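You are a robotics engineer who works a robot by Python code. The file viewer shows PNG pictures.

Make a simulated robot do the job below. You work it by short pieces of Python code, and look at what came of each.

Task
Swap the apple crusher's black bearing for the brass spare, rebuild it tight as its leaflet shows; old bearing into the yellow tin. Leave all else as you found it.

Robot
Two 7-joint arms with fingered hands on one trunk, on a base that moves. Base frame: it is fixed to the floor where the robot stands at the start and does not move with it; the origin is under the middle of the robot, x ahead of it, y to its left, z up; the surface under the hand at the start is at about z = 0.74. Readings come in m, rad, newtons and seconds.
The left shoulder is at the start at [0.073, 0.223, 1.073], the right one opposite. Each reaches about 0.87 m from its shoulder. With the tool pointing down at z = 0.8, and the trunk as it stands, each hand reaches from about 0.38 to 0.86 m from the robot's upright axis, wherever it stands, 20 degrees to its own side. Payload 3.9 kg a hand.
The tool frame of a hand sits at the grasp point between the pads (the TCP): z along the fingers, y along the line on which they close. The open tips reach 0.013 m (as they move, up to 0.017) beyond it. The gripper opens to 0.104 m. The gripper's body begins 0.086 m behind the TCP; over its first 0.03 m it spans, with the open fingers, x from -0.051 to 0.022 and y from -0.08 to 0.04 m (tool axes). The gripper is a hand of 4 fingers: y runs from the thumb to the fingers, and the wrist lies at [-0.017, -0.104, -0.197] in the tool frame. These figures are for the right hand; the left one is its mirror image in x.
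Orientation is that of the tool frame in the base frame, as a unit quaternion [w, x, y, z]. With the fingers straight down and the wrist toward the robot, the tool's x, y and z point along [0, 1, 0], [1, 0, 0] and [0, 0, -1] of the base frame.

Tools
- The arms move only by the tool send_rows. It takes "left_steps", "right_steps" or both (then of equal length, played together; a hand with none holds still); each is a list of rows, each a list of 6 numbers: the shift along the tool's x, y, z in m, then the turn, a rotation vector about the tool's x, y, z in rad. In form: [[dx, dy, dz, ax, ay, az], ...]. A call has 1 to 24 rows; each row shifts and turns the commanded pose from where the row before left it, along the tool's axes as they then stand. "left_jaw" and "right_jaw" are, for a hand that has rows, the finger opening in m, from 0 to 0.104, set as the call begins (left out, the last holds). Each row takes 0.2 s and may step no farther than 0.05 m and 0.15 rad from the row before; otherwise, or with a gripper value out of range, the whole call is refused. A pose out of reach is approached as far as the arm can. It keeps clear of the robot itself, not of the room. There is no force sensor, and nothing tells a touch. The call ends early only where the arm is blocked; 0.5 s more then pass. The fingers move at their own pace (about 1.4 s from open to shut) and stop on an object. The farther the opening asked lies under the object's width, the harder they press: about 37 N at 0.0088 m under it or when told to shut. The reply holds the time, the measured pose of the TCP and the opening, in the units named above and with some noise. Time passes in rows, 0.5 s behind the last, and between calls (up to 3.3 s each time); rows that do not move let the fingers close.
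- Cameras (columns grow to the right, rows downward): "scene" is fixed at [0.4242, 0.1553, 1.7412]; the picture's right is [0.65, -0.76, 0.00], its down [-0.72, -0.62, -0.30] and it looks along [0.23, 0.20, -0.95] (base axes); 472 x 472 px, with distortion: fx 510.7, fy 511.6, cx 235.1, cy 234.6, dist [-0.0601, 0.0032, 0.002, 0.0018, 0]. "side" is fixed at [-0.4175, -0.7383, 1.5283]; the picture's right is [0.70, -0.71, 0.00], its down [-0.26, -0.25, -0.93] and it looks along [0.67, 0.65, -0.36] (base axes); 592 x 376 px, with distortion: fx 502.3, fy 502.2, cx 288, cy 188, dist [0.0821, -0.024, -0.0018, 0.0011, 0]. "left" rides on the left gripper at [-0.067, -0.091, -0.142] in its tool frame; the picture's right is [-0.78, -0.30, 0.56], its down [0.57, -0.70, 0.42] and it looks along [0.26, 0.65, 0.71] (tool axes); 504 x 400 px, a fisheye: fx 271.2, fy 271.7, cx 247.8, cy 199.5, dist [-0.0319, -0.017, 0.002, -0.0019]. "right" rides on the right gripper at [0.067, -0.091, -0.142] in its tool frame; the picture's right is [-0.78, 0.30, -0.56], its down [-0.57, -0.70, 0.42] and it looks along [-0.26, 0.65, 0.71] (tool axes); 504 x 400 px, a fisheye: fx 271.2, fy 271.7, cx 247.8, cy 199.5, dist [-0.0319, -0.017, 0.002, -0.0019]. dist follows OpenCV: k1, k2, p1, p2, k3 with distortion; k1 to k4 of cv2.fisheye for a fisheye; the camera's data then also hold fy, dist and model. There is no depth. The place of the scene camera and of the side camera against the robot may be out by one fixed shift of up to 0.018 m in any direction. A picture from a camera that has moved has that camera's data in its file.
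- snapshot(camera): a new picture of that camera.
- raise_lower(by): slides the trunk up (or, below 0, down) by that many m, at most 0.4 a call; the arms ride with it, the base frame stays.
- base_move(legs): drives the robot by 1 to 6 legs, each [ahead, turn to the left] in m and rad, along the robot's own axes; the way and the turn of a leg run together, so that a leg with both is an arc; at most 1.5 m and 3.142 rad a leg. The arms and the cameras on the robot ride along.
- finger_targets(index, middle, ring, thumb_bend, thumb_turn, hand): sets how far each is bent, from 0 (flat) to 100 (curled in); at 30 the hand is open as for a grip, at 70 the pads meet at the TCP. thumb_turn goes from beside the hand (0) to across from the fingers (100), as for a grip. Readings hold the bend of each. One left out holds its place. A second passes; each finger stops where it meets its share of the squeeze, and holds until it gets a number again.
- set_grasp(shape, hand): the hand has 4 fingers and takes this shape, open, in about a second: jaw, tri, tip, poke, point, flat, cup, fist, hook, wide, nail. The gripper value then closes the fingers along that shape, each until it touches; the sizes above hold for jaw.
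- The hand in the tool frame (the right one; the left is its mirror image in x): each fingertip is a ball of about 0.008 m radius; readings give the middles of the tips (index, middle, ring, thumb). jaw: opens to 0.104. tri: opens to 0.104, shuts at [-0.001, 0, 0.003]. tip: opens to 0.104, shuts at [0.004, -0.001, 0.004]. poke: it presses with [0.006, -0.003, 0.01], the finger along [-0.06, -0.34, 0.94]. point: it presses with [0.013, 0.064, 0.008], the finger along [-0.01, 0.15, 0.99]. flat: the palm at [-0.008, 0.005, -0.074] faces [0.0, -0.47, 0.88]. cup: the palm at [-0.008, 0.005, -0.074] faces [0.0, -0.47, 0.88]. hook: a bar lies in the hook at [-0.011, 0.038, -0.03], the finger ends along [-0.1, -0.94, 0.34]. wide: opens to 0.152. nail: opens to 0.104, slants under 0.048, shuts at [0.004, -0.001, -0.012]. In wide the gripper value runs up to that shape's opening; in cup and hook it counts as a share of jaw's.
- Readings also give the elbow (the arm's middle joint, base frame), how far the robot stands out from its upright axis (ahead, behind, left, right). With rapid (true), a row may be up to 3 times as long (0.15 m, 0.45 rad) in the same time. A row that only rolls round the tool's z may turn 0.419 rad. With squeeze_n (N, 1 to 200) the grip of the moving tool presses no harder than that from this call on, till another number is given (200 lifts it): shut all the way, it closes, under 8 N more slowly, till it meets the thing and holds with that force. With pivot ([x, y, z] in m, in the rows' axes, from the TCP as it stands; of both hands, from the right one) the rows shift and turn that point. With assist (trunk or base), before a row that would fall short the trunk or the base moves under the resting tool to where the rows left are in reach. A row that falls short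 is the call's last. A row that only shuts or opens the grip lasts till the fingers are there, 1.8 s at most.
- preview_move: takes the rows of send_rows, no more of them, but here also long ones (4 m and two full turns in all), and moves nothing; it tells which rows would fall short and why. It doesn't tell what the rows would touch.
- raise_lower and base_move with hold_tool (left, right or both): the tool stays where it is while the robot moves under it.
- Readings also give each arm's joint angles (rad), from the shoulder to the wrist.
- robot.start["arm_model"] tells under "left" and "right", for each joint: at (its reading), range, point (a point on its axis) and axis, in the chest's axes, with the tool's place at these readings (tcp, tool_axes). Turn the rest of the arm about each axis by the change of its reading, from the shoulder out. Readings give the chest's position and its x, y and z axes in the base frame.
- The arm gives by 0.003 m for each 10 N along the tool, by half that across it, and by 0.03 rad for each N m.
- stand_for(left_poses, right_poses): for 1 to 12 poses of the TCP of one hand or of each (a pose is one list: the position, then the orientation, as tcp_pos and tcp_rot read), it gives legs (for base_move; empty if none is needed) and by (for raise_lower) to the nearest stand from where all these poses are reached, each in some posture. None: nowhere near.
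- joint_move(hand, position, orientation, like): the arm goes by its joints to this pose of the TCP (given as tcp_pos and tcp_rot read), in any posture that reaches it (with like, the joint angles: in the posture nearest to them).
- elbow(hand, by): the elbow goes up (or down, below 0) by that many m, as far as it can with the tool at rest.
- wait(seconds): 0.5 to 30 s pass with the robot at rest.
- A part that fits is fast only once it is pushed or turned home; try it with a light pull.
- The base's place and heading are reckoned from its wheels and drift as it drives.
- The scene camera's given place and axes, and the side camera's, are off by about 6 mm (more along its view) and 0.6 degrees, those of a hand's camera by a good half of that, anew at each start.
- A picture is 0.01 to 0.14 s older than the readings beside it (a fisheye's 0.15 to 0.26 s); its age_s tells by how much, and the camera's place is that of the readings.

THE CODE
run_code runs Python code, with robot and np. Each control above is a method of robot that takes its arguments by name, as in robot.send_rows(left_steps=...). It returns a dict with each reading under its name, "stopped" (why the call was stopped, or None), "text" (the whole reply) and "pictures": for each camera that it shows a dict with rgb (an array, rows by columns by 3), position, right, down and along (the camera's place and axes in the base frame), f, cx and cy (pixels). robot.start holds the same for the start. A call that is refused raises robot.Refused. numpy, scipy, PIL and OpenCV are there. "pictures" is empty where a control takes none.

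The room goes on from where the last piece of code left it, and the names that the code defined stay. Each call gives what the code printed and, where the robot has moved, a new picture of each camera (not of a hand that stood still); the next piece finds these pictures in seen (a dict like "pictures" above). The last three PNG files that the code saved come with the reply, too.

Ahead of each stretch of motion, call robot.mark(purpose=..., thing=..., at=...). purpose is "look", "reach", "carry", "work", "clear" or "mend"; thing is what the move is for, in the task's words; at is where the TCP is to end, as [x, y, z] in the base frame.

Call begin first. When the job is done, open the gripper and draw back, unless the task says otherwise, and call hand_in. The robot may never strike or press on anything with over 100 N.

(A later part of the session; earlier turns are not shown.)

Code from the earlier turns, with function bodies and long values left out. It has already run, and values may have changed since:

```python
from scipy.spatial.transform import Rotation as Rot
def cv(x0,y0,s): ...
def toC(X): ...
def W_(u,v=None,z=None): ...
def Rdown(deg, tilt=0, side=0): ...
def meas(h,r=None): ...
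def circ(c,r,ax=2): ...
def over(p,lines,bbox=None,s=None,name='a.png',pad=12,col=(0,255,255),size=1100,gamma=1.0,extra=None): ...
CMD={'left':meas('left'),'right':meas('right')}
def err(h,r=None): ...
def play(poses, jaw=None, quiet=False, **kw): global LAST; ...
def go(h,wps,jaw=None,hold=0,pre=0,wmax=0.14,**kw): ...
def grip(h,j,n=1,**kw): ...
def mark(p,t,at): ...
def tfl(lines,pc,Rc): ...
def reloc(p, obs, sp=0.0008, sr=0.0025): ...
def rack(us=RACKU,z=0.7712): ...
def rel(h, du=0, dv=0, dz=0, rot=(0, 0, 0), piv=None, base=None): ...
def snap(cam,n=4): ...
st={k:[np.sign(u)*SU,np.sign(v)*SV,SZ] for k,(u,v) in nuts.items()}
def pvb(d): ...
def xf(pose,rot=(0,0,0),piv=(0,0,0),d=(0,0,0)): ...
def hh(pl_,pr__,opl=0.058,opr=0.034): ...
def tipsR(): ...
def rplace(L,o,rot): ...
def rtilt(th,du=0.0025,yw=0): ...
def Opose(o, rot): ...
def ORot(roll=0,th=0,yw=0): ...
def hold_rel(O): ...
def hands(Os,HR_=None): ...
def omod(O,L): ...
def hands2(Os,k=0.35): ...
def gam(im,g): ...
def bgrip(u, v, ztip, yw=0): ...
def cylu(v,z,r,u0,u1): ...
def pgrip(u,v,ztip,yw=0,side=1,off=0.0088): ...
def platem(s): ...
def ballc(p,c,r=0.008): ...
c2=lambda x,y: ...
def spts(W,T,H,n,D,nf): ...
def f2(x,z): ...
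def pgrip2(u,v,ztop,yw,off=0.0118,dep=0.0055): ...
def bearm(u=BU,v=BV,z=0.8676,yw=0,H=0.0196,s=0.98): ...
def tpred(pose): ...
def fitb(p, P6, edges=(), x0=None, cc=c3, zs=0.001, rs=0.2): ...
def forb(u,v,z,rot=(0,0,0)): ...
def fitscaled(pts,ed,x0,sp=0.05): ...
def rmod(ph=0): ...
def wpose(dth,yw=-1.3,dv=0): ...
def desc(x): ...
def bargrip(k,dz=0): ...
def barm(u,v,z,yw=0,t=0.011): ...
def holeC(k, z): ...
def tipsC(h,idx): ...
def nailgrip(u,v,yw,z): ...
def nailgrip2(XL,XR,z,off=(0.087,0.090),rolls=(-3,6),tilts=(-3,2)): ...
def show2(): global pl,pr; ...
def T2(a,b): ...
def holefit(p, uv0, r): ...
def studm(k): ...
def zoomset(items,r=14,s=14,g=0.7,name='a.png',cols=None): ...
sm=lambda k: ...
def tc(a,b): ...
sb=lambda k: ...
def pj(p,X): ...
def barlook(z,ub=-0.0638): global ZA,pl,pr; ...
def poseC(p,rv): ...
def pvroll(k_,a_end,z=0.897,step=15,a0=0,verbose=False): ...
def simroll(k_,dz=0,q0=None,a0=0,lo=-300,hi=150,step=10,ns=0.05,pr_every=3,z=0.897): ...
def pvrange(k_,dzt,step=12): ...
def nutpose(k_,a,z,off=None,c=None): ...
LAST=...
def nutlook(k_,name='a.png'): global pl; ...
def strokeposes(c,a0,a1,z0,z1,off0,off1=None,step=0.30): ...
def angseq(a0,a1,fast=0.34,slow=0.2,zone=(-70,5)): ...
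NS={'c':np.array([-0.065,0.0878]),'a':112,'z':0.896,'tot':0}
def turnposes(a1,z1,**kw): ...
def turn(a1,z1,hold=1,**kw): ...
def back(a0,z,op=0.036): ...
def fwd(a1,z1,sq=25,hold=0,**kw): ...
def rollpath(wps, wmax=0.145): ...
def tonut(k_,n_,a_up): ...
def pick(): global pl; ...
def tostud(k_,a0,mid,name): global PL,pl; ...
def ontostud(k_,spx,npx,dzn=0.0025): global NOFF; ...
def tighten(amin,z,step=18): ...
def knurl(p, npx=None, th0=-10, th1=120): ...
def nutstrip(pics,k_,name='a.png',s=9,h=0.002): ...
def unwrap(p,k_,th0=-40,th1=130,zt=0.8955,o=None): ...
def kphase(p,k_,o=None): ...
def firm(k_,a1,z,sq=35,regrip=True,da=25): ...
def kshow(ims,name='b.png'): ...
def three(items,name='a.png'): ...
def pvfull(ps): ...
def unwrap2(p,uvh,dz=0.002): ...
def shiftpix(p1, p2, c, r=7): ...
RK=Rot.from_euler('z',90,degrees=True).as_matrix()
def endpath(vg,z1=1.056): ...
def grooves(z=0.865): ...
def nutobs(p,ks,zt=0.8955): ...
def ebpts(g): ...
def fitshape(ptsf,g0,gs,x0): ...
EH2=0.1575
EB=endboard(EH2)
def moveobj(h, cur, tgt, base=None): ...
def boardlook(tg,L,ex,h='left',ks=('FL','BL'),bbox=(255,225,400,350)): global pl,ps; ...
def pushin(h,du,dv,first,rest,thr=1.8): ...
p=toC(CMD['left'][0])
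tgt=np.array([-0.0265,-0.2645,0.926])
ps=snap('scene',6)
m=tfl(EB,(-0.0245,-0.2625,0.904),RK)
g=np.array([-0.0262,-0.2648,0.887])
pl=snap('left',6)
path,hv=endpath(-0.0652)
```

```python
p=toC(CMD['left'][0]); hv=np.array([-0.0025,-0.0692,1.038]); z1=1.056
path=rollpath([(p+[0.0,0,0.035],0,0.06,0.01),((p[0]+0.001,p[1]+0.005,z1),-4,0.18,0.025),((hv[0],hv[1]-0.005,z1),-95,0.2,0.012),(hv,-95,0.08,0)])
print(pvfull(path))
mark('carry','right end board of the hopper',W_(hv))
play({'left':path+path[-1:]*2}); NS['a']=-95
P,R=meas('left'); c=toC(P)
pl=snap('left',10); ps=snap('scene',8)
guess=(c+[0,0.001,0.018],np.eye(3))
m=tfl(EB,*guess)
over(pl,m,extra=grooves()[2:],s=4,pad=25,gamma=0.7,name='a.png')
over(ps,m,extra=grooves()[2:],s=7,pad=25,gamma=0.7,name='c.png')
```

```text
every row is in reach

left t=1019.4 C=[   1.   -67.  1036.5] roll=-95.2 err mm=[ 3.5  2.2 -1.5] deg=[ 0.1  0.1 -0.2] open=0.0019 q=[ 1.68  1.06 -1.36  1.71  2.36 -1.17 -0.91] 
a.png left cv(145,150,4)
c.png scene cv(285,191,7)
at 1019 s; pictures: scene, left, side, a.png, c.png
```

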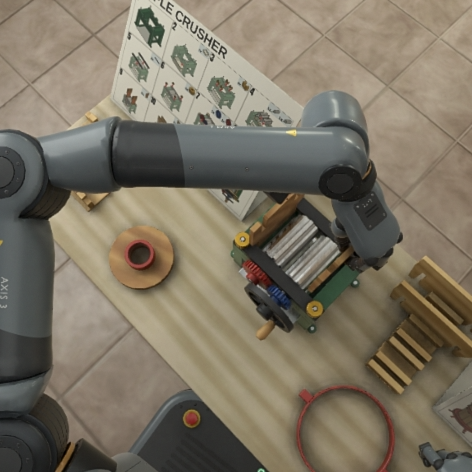

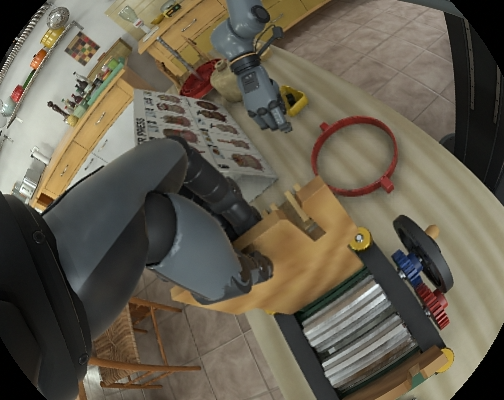

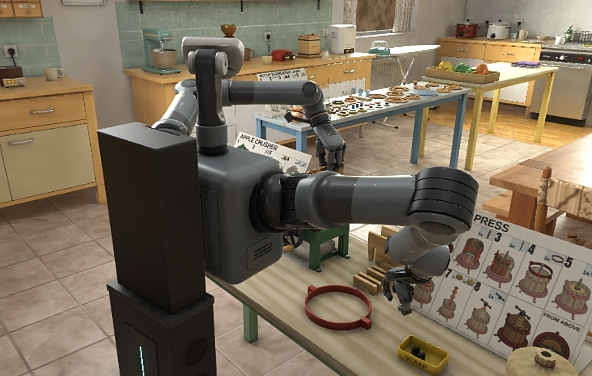

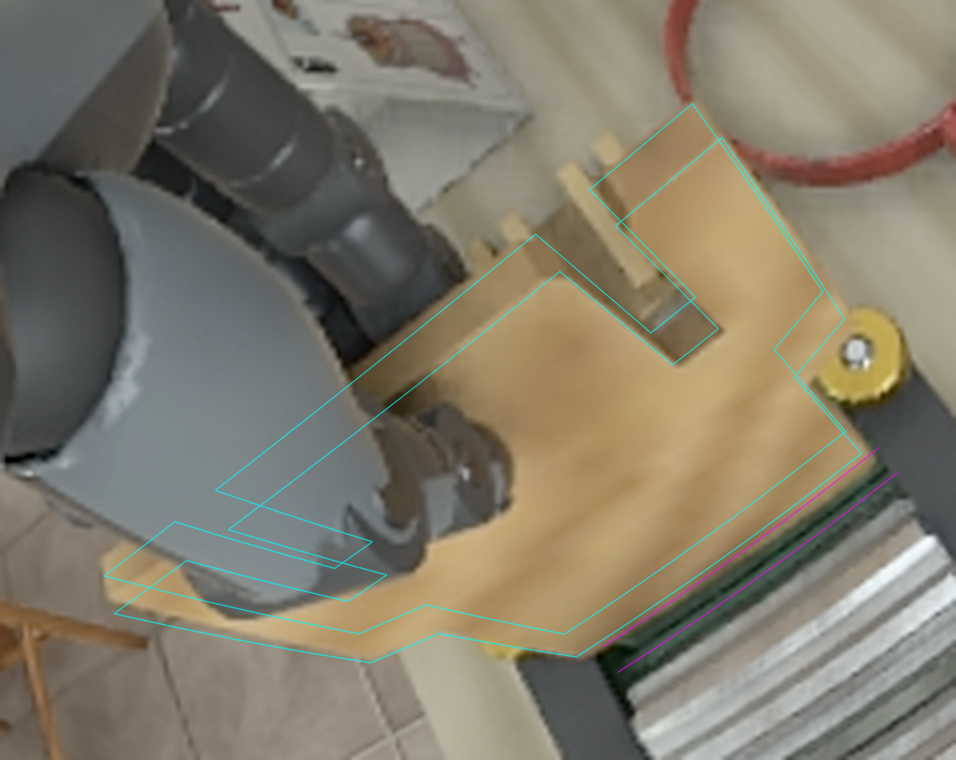

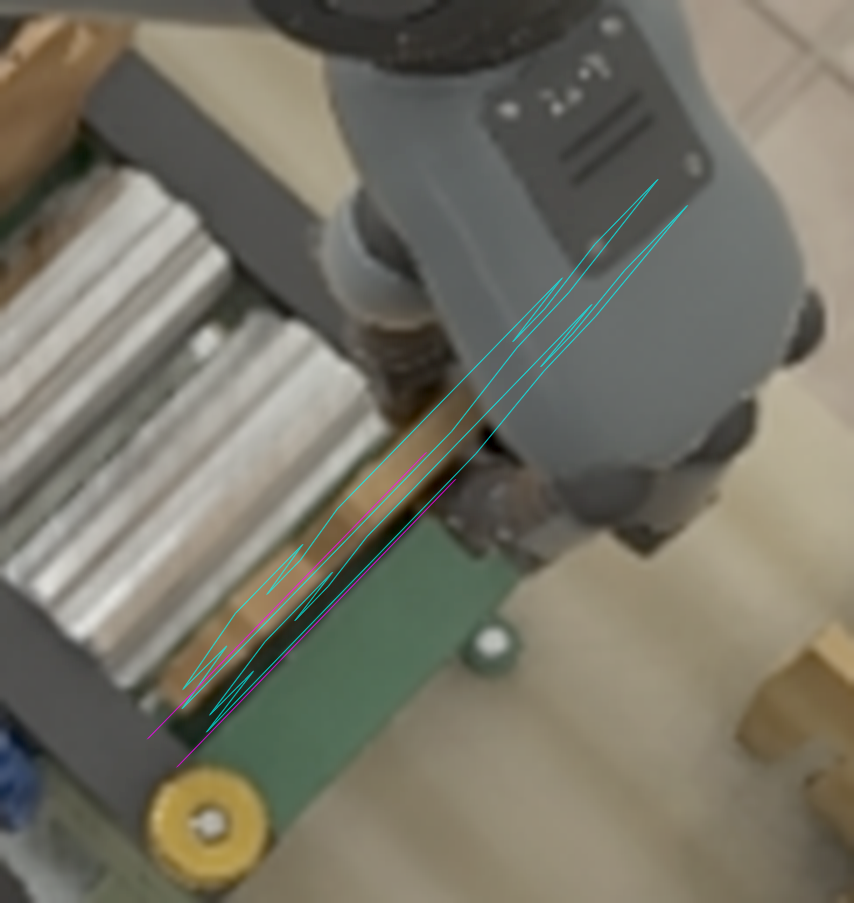

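```python
o=nutobs(pl,('FR',)); 
over(pl,[],bbox=(260,165,380,285),s=9,gamma=0.9,name='a.png')
over(pl,[],bbox=(160,250,310,330),s=8,gamma=0.9,name='b.png')
over(ps,[],bbox=(300,235,370,305),s=14,gamma=0.7,name='c.png')
```

```text
left FR [ 0.1 -1.3] 0.55
a.png left cv(260,165,9)
b.png left cv(160,250,8)
c.png scene cv(300,235,14)
at 1019 s; pictures: a.png, b.png, c.png
```

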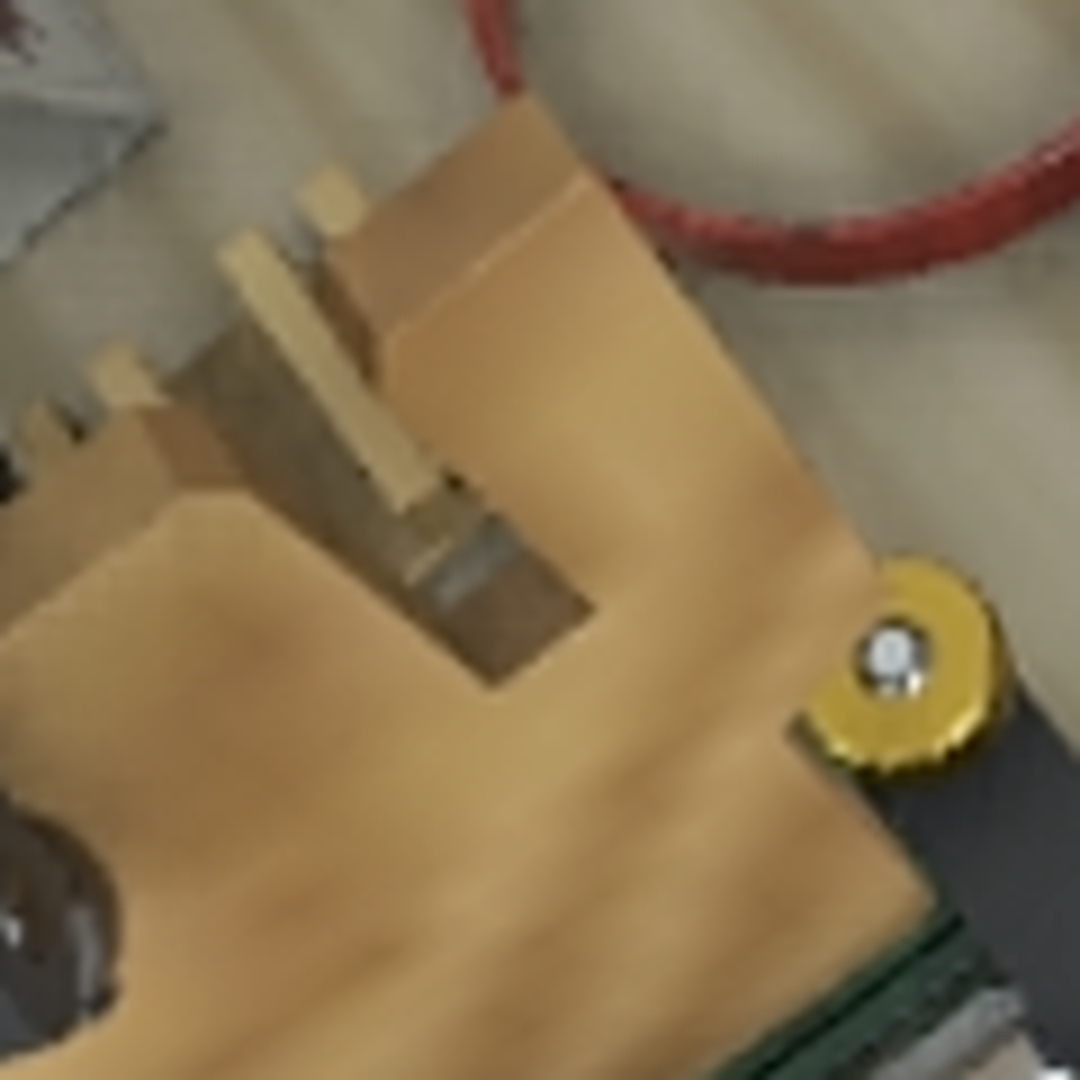

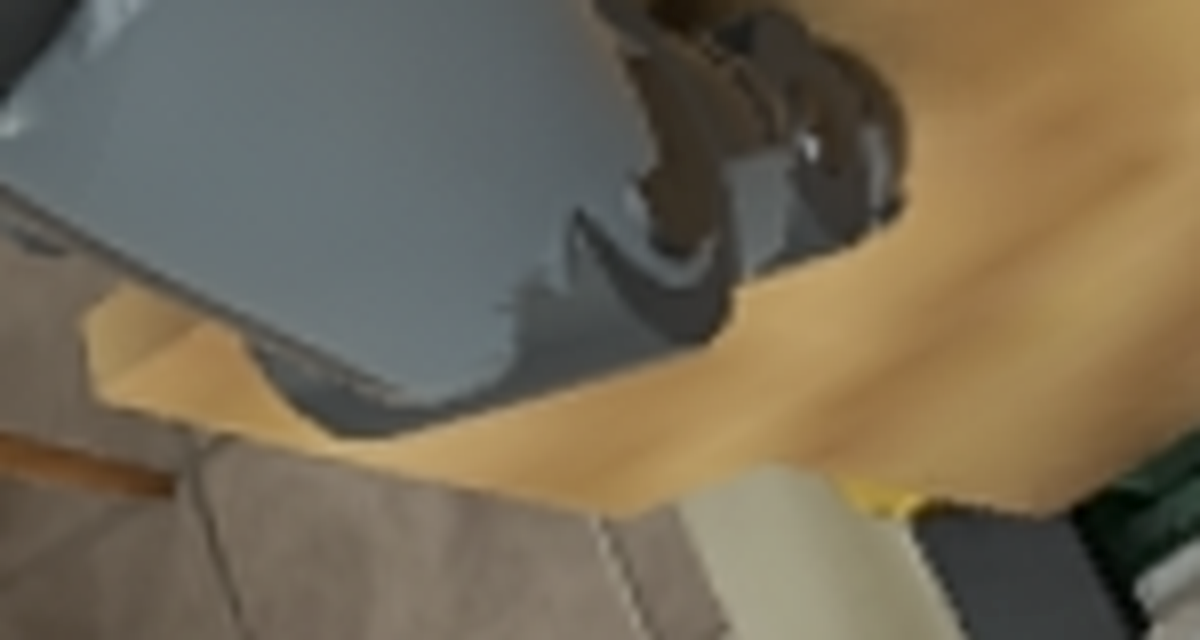

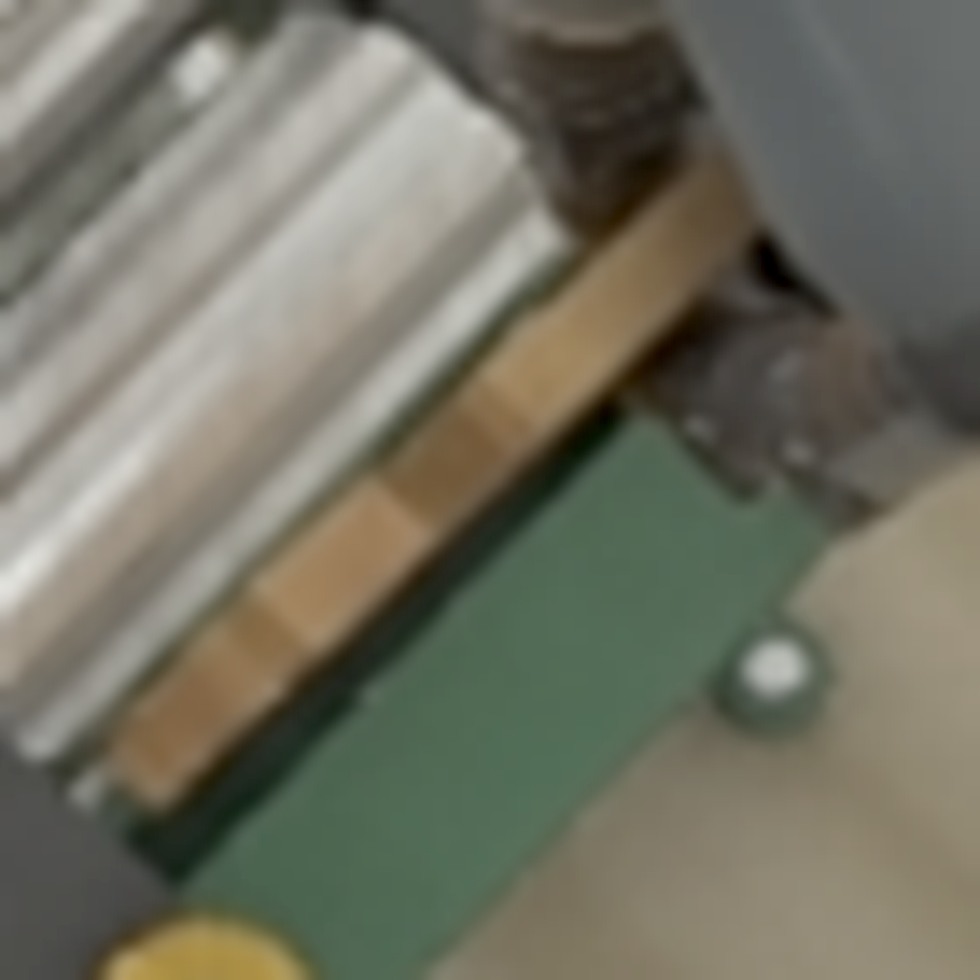

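```python
A=cv(260,165,9);B=cv(160,250,8);Cs=cv(300,235,14);t=0.004
reloc(pl,[(A(890,655),np.array([*st['FR'][:2],0.902]))],sp=0.0012,sr=0.004) if False else None
def ebpts(g):
    ew,et,zs,zt_,H_,sd=g
    return [(pl,A(527,90),(-ew,-t,0)),(pl,A(592,168),(-ew,t,0)),(pl,A(884,578),(-ew,t,-zs)),(pl,A(783,730),(-et,t,-zt_)),(pl,A(935,900),(-et,t,-H_)),
            (pl,A(492,690),(-0.0343,t,-sd)),(pl,A(597,608),(-0.0447,t,-sd)),
            (pl,B(80,322),(ew,-t,0)),(pl,B(97,398),(ew,t,0)),(pl,B(625,520),(ew,t,-zs)),(pl,B(770,462),(et,t,-zt_)),(pl,B(1042,518),(et,t,-H_)),
            (ps,Cs(247,585),(-ew,t,0)),(ps,Cs(308,645),(-ew,-t,0)),(ps,Cs(105,745),(-ew,t,-zs)),(ps,Cs(165,808),(-ew,-t,-zs))]
g0=np.array([.0645,.049,.0775,.0845,.1575,.045])
pc,Rc,gs_=fitshape(ebpts,g0,np.array([.0005,.0005,.002,.002,.001,.002]),np.r_[guess[0],0,0,0])
print('foot',pc+Rc@[0,0,-EH2], 'tcp',toC(meas('left')[0]))
m=tfl(EB,pc,Rc)
over(pl,m,extra=grooves()[2:]+circ(np.array([*st['FR'][:2],0.8955]),0.013)+circ(np.array([*st['FL'][:2],0.8955]),0.013)+tfl(EB,(0,0.0652,0.991),np.eye(3)),bbox=(160,160,470,400),s=4,gamma=0.7,name='a.png')
over(ps,m,extra=grooves()[2:],bbox=(295,225,385,325),s=10,gamma=0.7,name='c.png')
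```

```text
pos [   0.4  -66.3 1056.4] rot [ 1.4  0.7 -1.7] shape [ 64.3  49.1  76.7  86.5 156.7  45.7] 
sd [0.2 0.3 0.4] [0.2 0.1 0.1] 
res [ 0.1 -0.3 -0.  -0.2  0.5  1.2 -0.1 -0.3  0.1 -0.2 -0.  -0.1  0.   0.1  0.1  0.3  0.   0.3 -0.6 -0.6  0.1  0.2  0.4 -0.2  0.1  0.4 -0.   0.4  1.  -0.2  0.7
 -0.6]
foot [-0.0015 -0.0624  0.8989] tcp [ 0.001  -0.067   1.0365]
a.png left cv(160,160,4)
c.png scene cv(295,225,10)
at 1019 s; pictures: a.png, c.png
```

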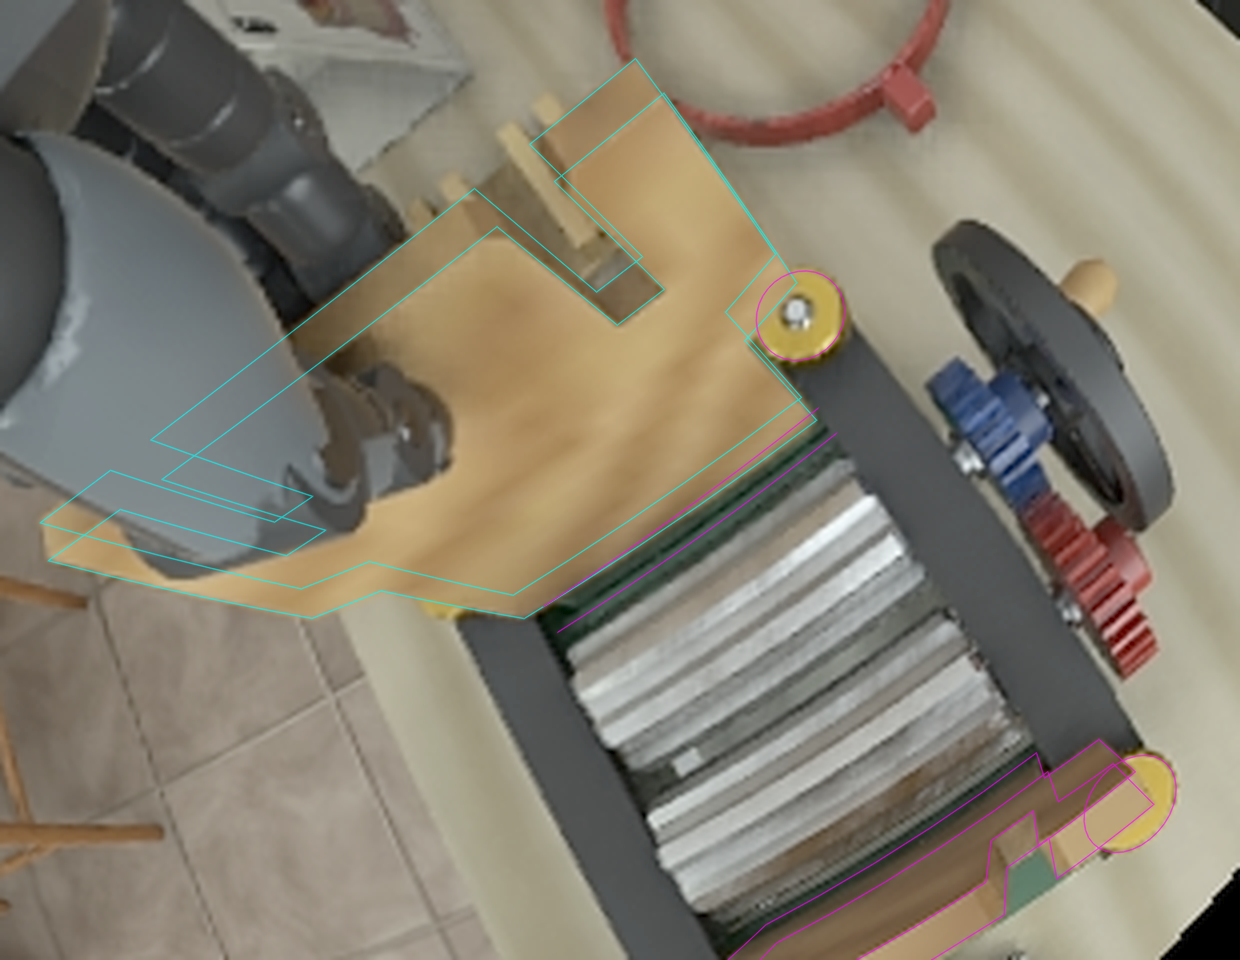

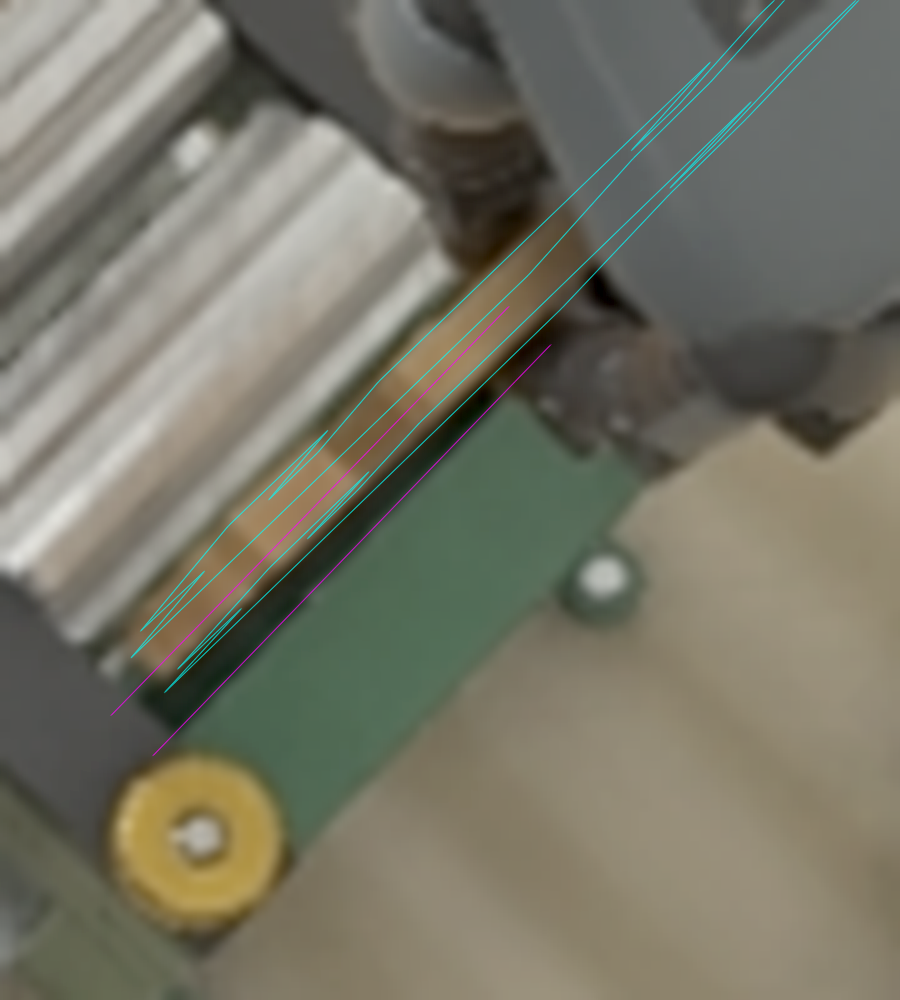

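```python
tg=(np.array([0,-0.0652,0.871+EH2]),np.eye(3))
P1,R1=moveobj('left',(pc,Rc),(tg[0]+[0,0,0.019],tg[1])); P2,R2=moveobj('left',(pc,Rc),tg)
mark('carry','right end board of the hopper',P2)
go('left',[(P1,R1,0.04,0.003),(P2,R2,0.04,0)],hold=2)
pl=snap('left',10); ps=snap('scene',8)
m=tfl(EB,*tg)
ex=grooves()[2:]+circ(np.array([*st['FR'][:2],0.8955]),0.013)
over(pl,m,extra=ex,s=4,pad=25,gamma=0.7,name='a.png'); over(pl,m,extra=ex,bbox=(255,225,400,350),s=8,gamma=0.6,name='b.png')
over(ps,m,extra=ex,bbox=(295,235,375,320),s=12,gamma=0.7,name='c.png')
```

```text
left t=1020.7 C=[   0.5  -66.1 1010.4] roll=-93.9 err mm=[3.  2.5 0.2] deg=[ 0.4  0.1 -0.6] open=0.0019 q=[ 1.63  1.07 -1.37  1.75  2.32 -1.1  -0.92] 
a.png left cv(145,149,4)
b.png left cv(255,225,8)
c.png scene cv(295,235,12)
at 1021 s; pictures: scene, left, side, a.png, b.png, c.png
```

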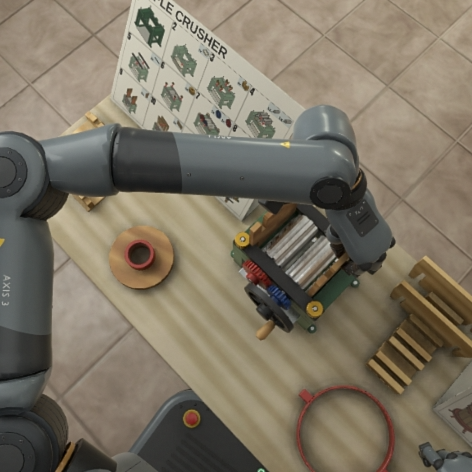

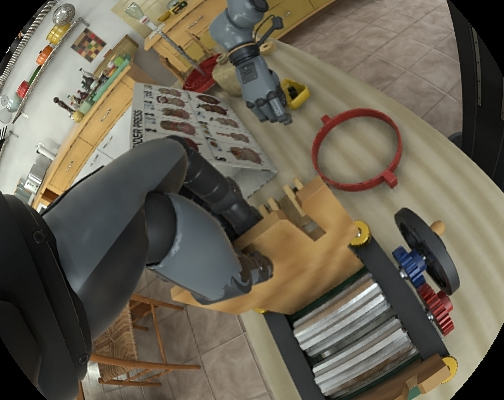

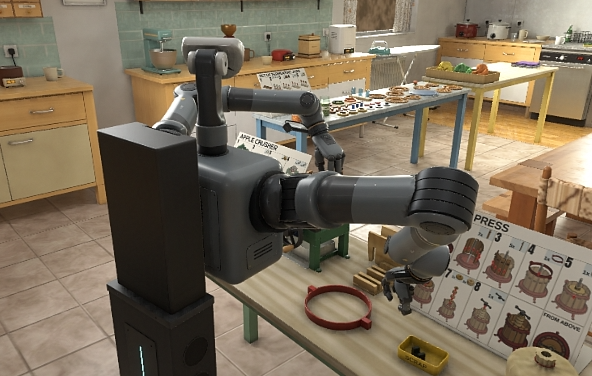

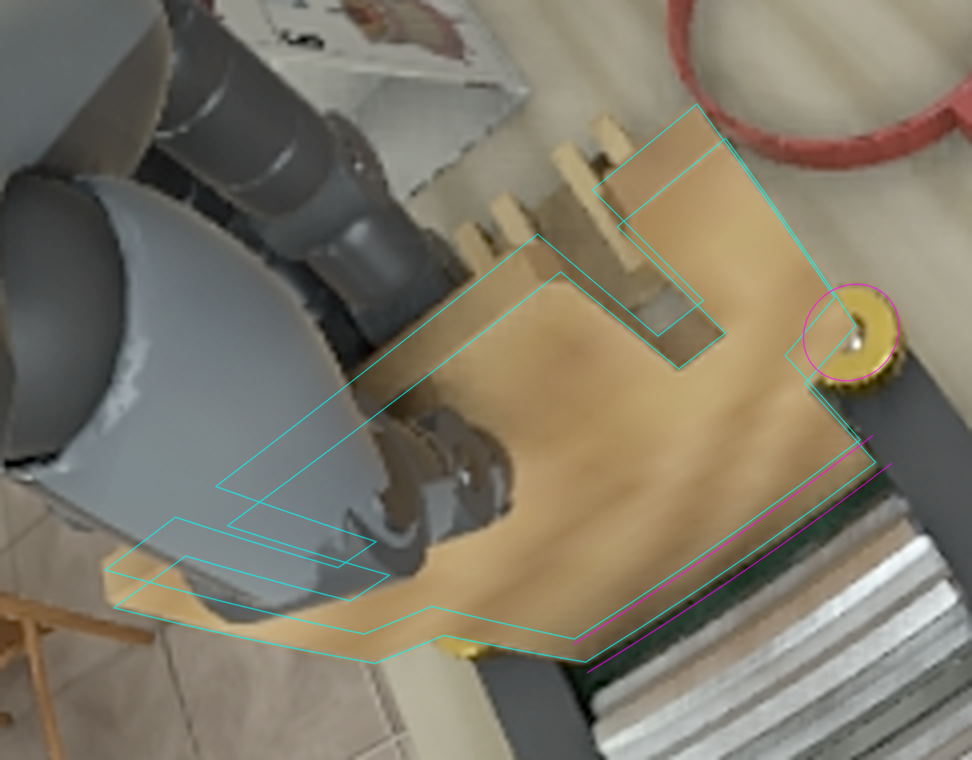

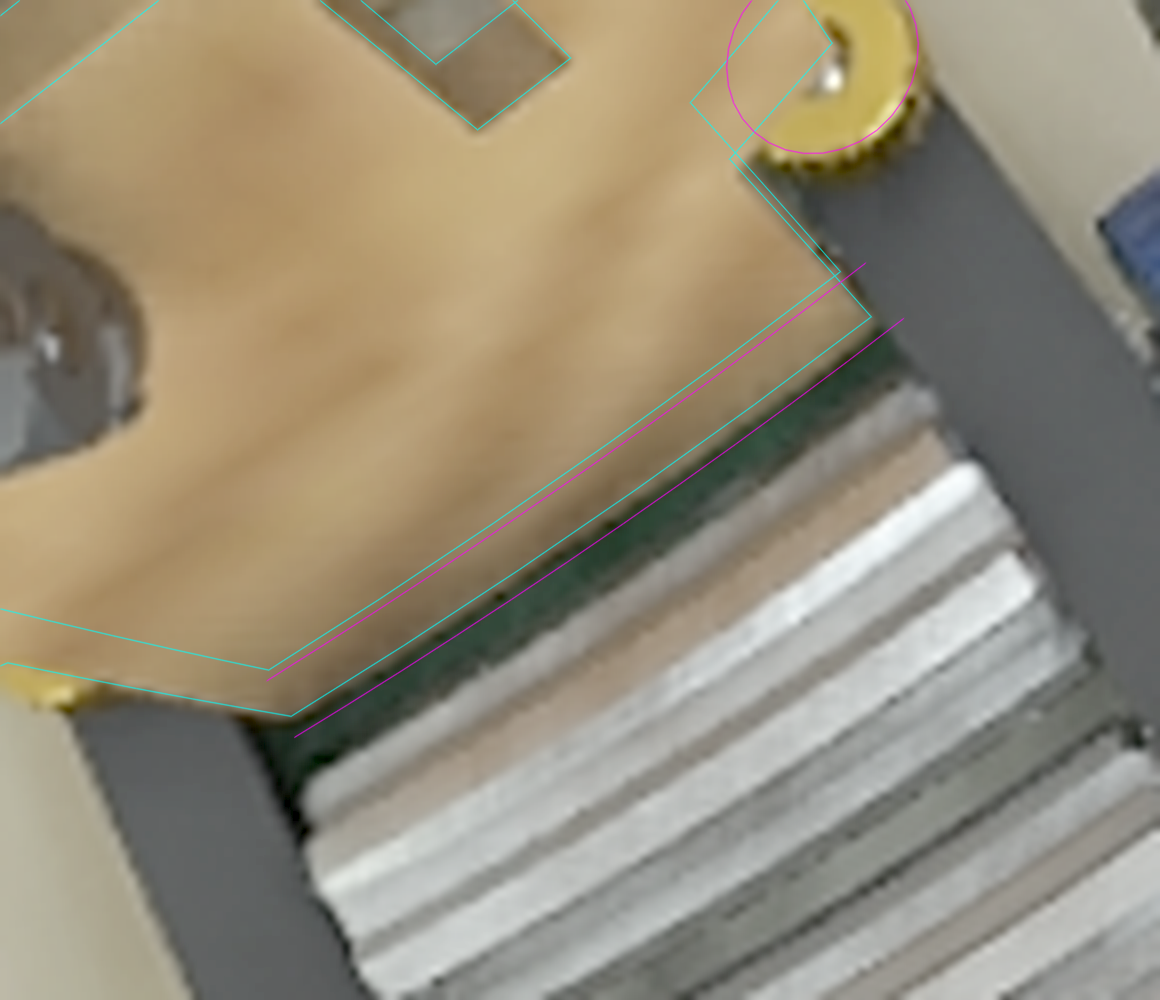

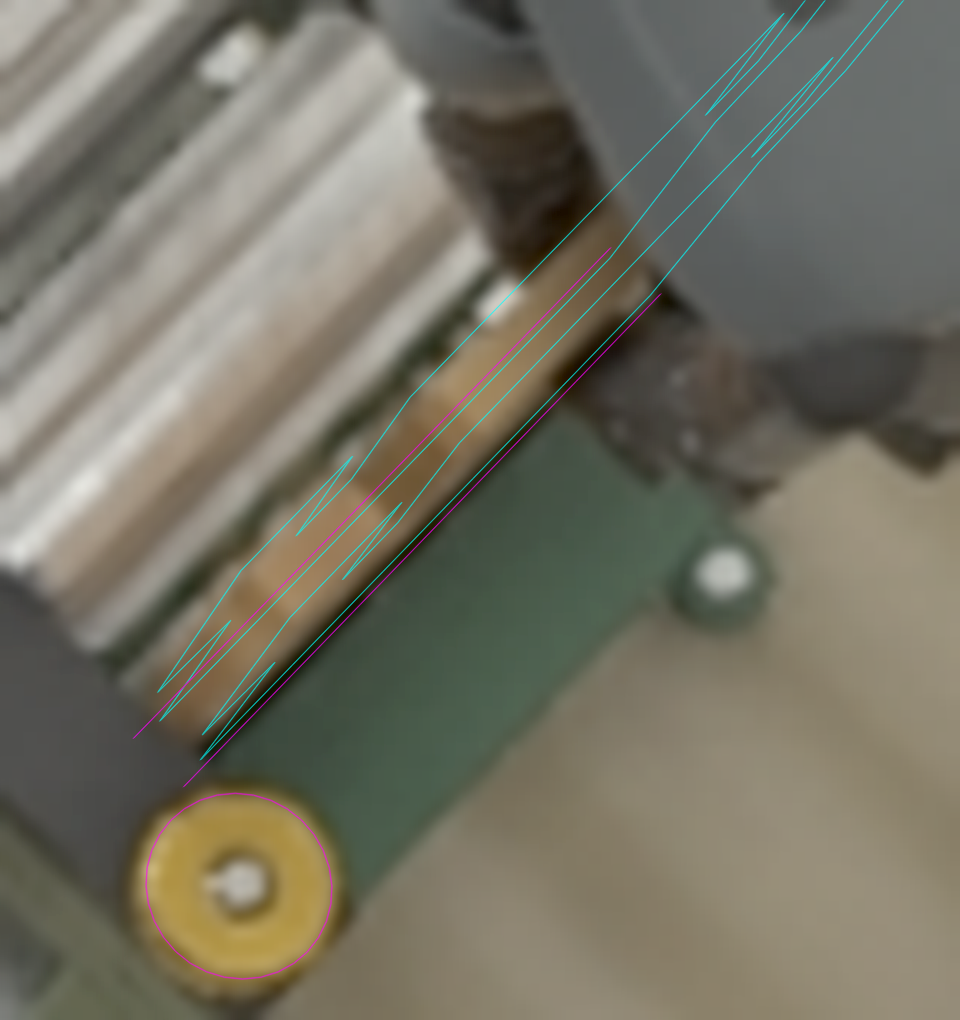

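```python
mark('carry','right end board of the hopper',rel('left',0,-1.0,-40)[0])
ok=pushin('left',0,-1.0,12,28)
pl=snap('left',10); ps=snap('scene',8)
m=tfl(EB,(0,-0.0652,0.991),np.eye(3))
over(pl,m,extra=ex,s=4,pad=25,gamma=0.7,name='a.png')
over(ps,m,extra=ex,bbox=(295,235,375,320),s=12,gamma=0.7,name='c.png')
```

```text
left t=1021.8 C=[  -1.1  -67.2 1001.9] roll=-94.0 err mm=[1.4 2.4 3.7] deg=[ 0.4 -0.1 -0.7] open=0.0020 q=[ 1.64  1.07 -1.39  1.76  2.33 -1.07 -0.93] 
  load 3.5
NOT IN
a.png left cv(173,173,4)
c.png scene cv(295,235,12)
at 1022 s; pictures: scene, left, side, a.png, c.png
```

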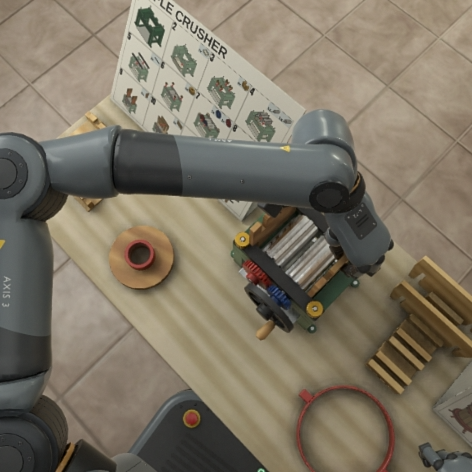

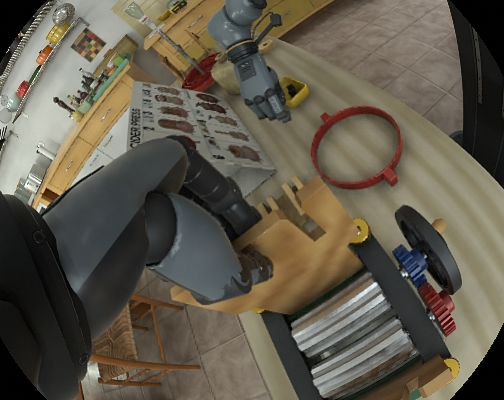

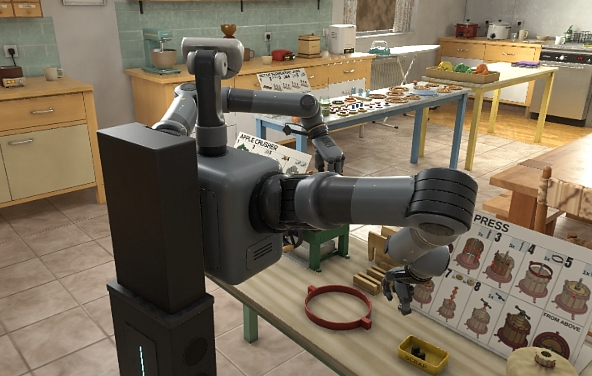

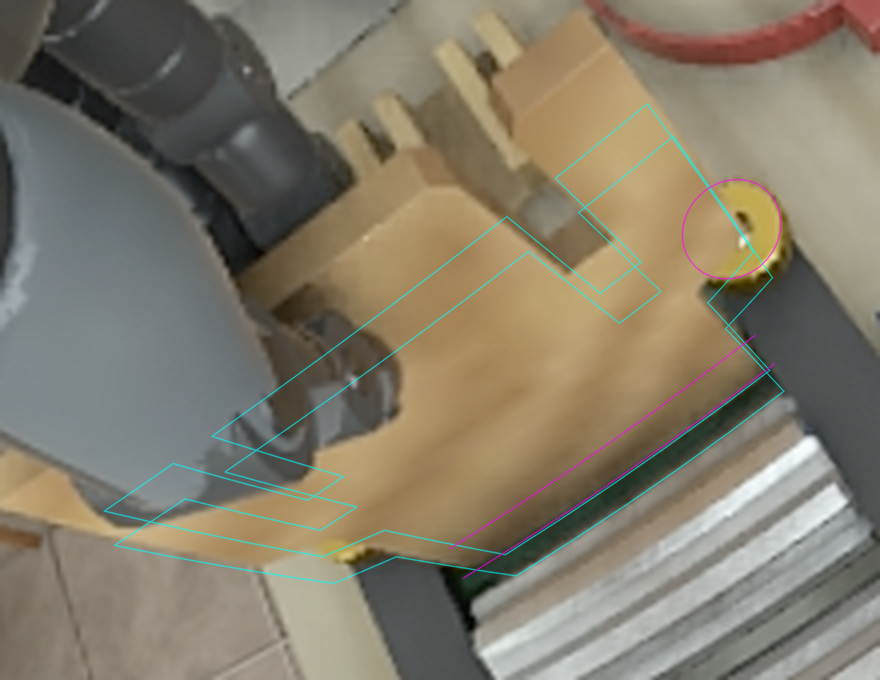

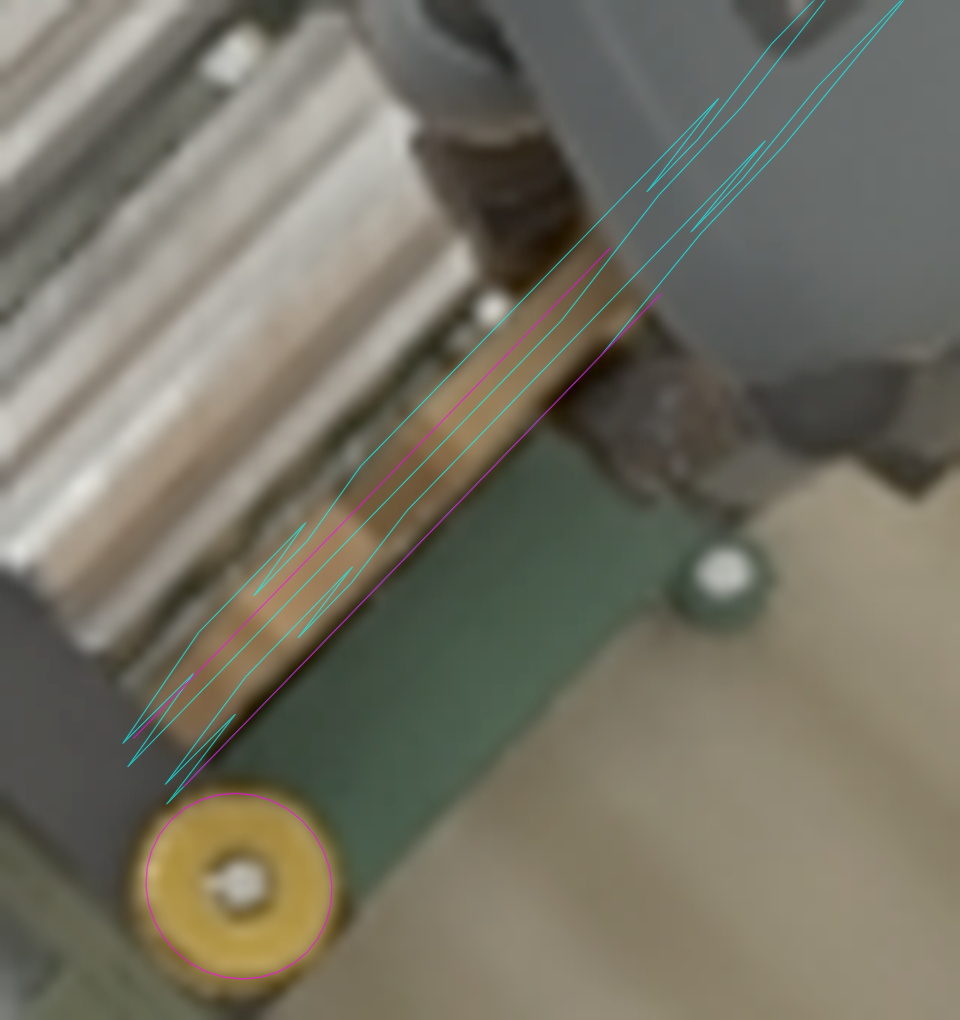

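```python
pl=snap('left',16); ps=snap('scene',16)
over(pl,[],bbox=(275,250,380,335),s=11,gamma=0.5,name='a.png')
over(ps,[],bbox=(298,255,348,305),s=20,gamma=0.55,name='c.png')
```

```text
a.png left cv(275,250,11)
c.png scene cv(298,255,20)
at 1022 s; pictures: a.png, c.png
```

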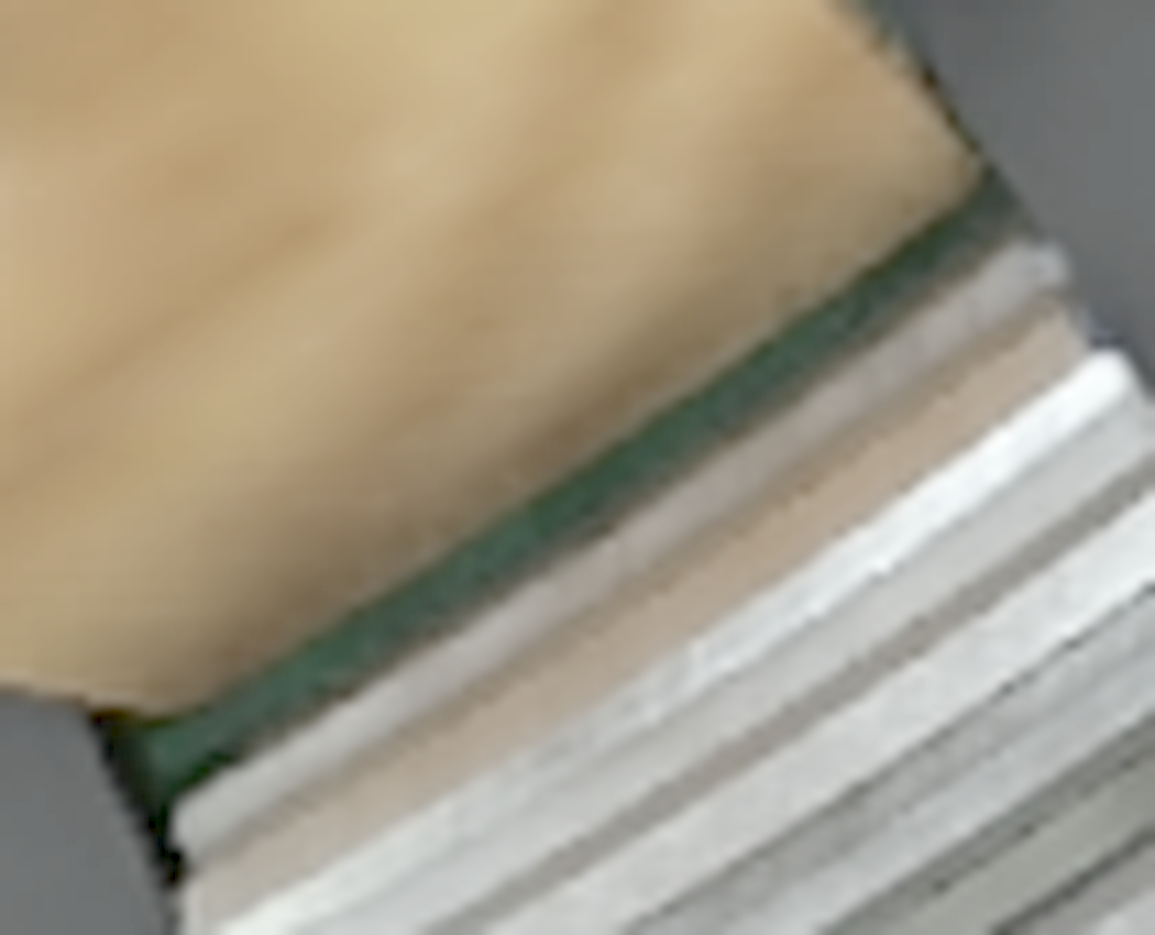

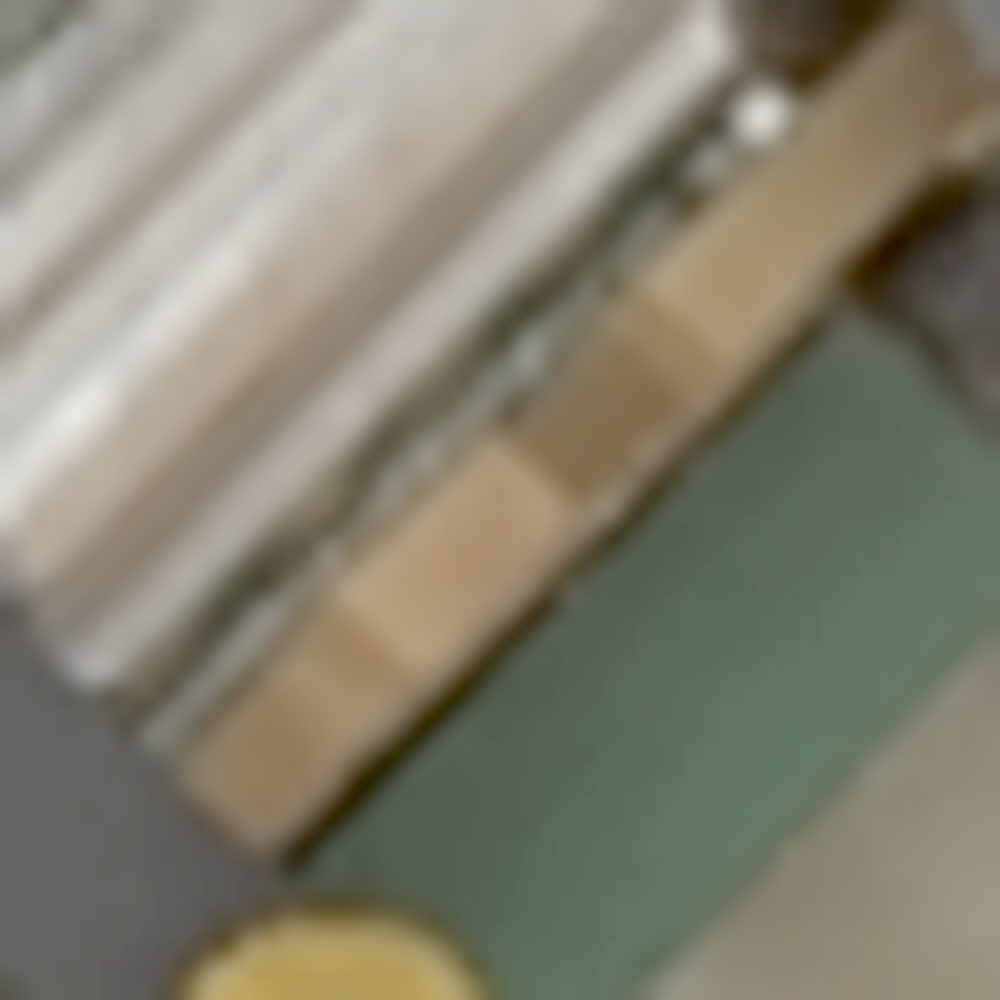

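```python
mark('carry','right end board of the hopper',rel('left',0,-1.2,-28)[0])
piv=toC(CMD['left'][0])
go('left',[(*rel('left',0,0,4.5),0.02,0.001),(*rel('left',0.3,-1.2,4.5,rot=(0,0,0.5),piv=piv),0.015,0.0005),(*rel('left',0.3,-1.2,-1.5,rot=(0,0,0.5),piv=piv),0.015,0)])
dz=err('left')[0][2]; print(dz)
if dz<2.0:
    go('left',[(*rel('left',0,0,-27),0.04,0)],hold=1)
pl=snap('left',10); ps=snap('scene',8)
over(pl,m,extra=ex,s=4,pad=25,gamma=0.7,name='a.png')
over(ps,[],bbox=(298,255,348,305),s=20,gamma=0.55,name='c.png')
```

```text
left t=1022.8 C=[  -0.1  -69.5 1001.6] roll=-93.1 err mm=[2.1 1.3 4.9] deg=[ 0.4 -0.3 -0.3] open=0.0019 q=[ 1.64  1.07 -1.4   1.76  2.32 -1.06 -0.91] 
4.929687511305958
a.png left cv(174,176,4)
c.png scene cv(298,255,20)
at 1023 s; pictures: scene, side, a.png, c.png
```

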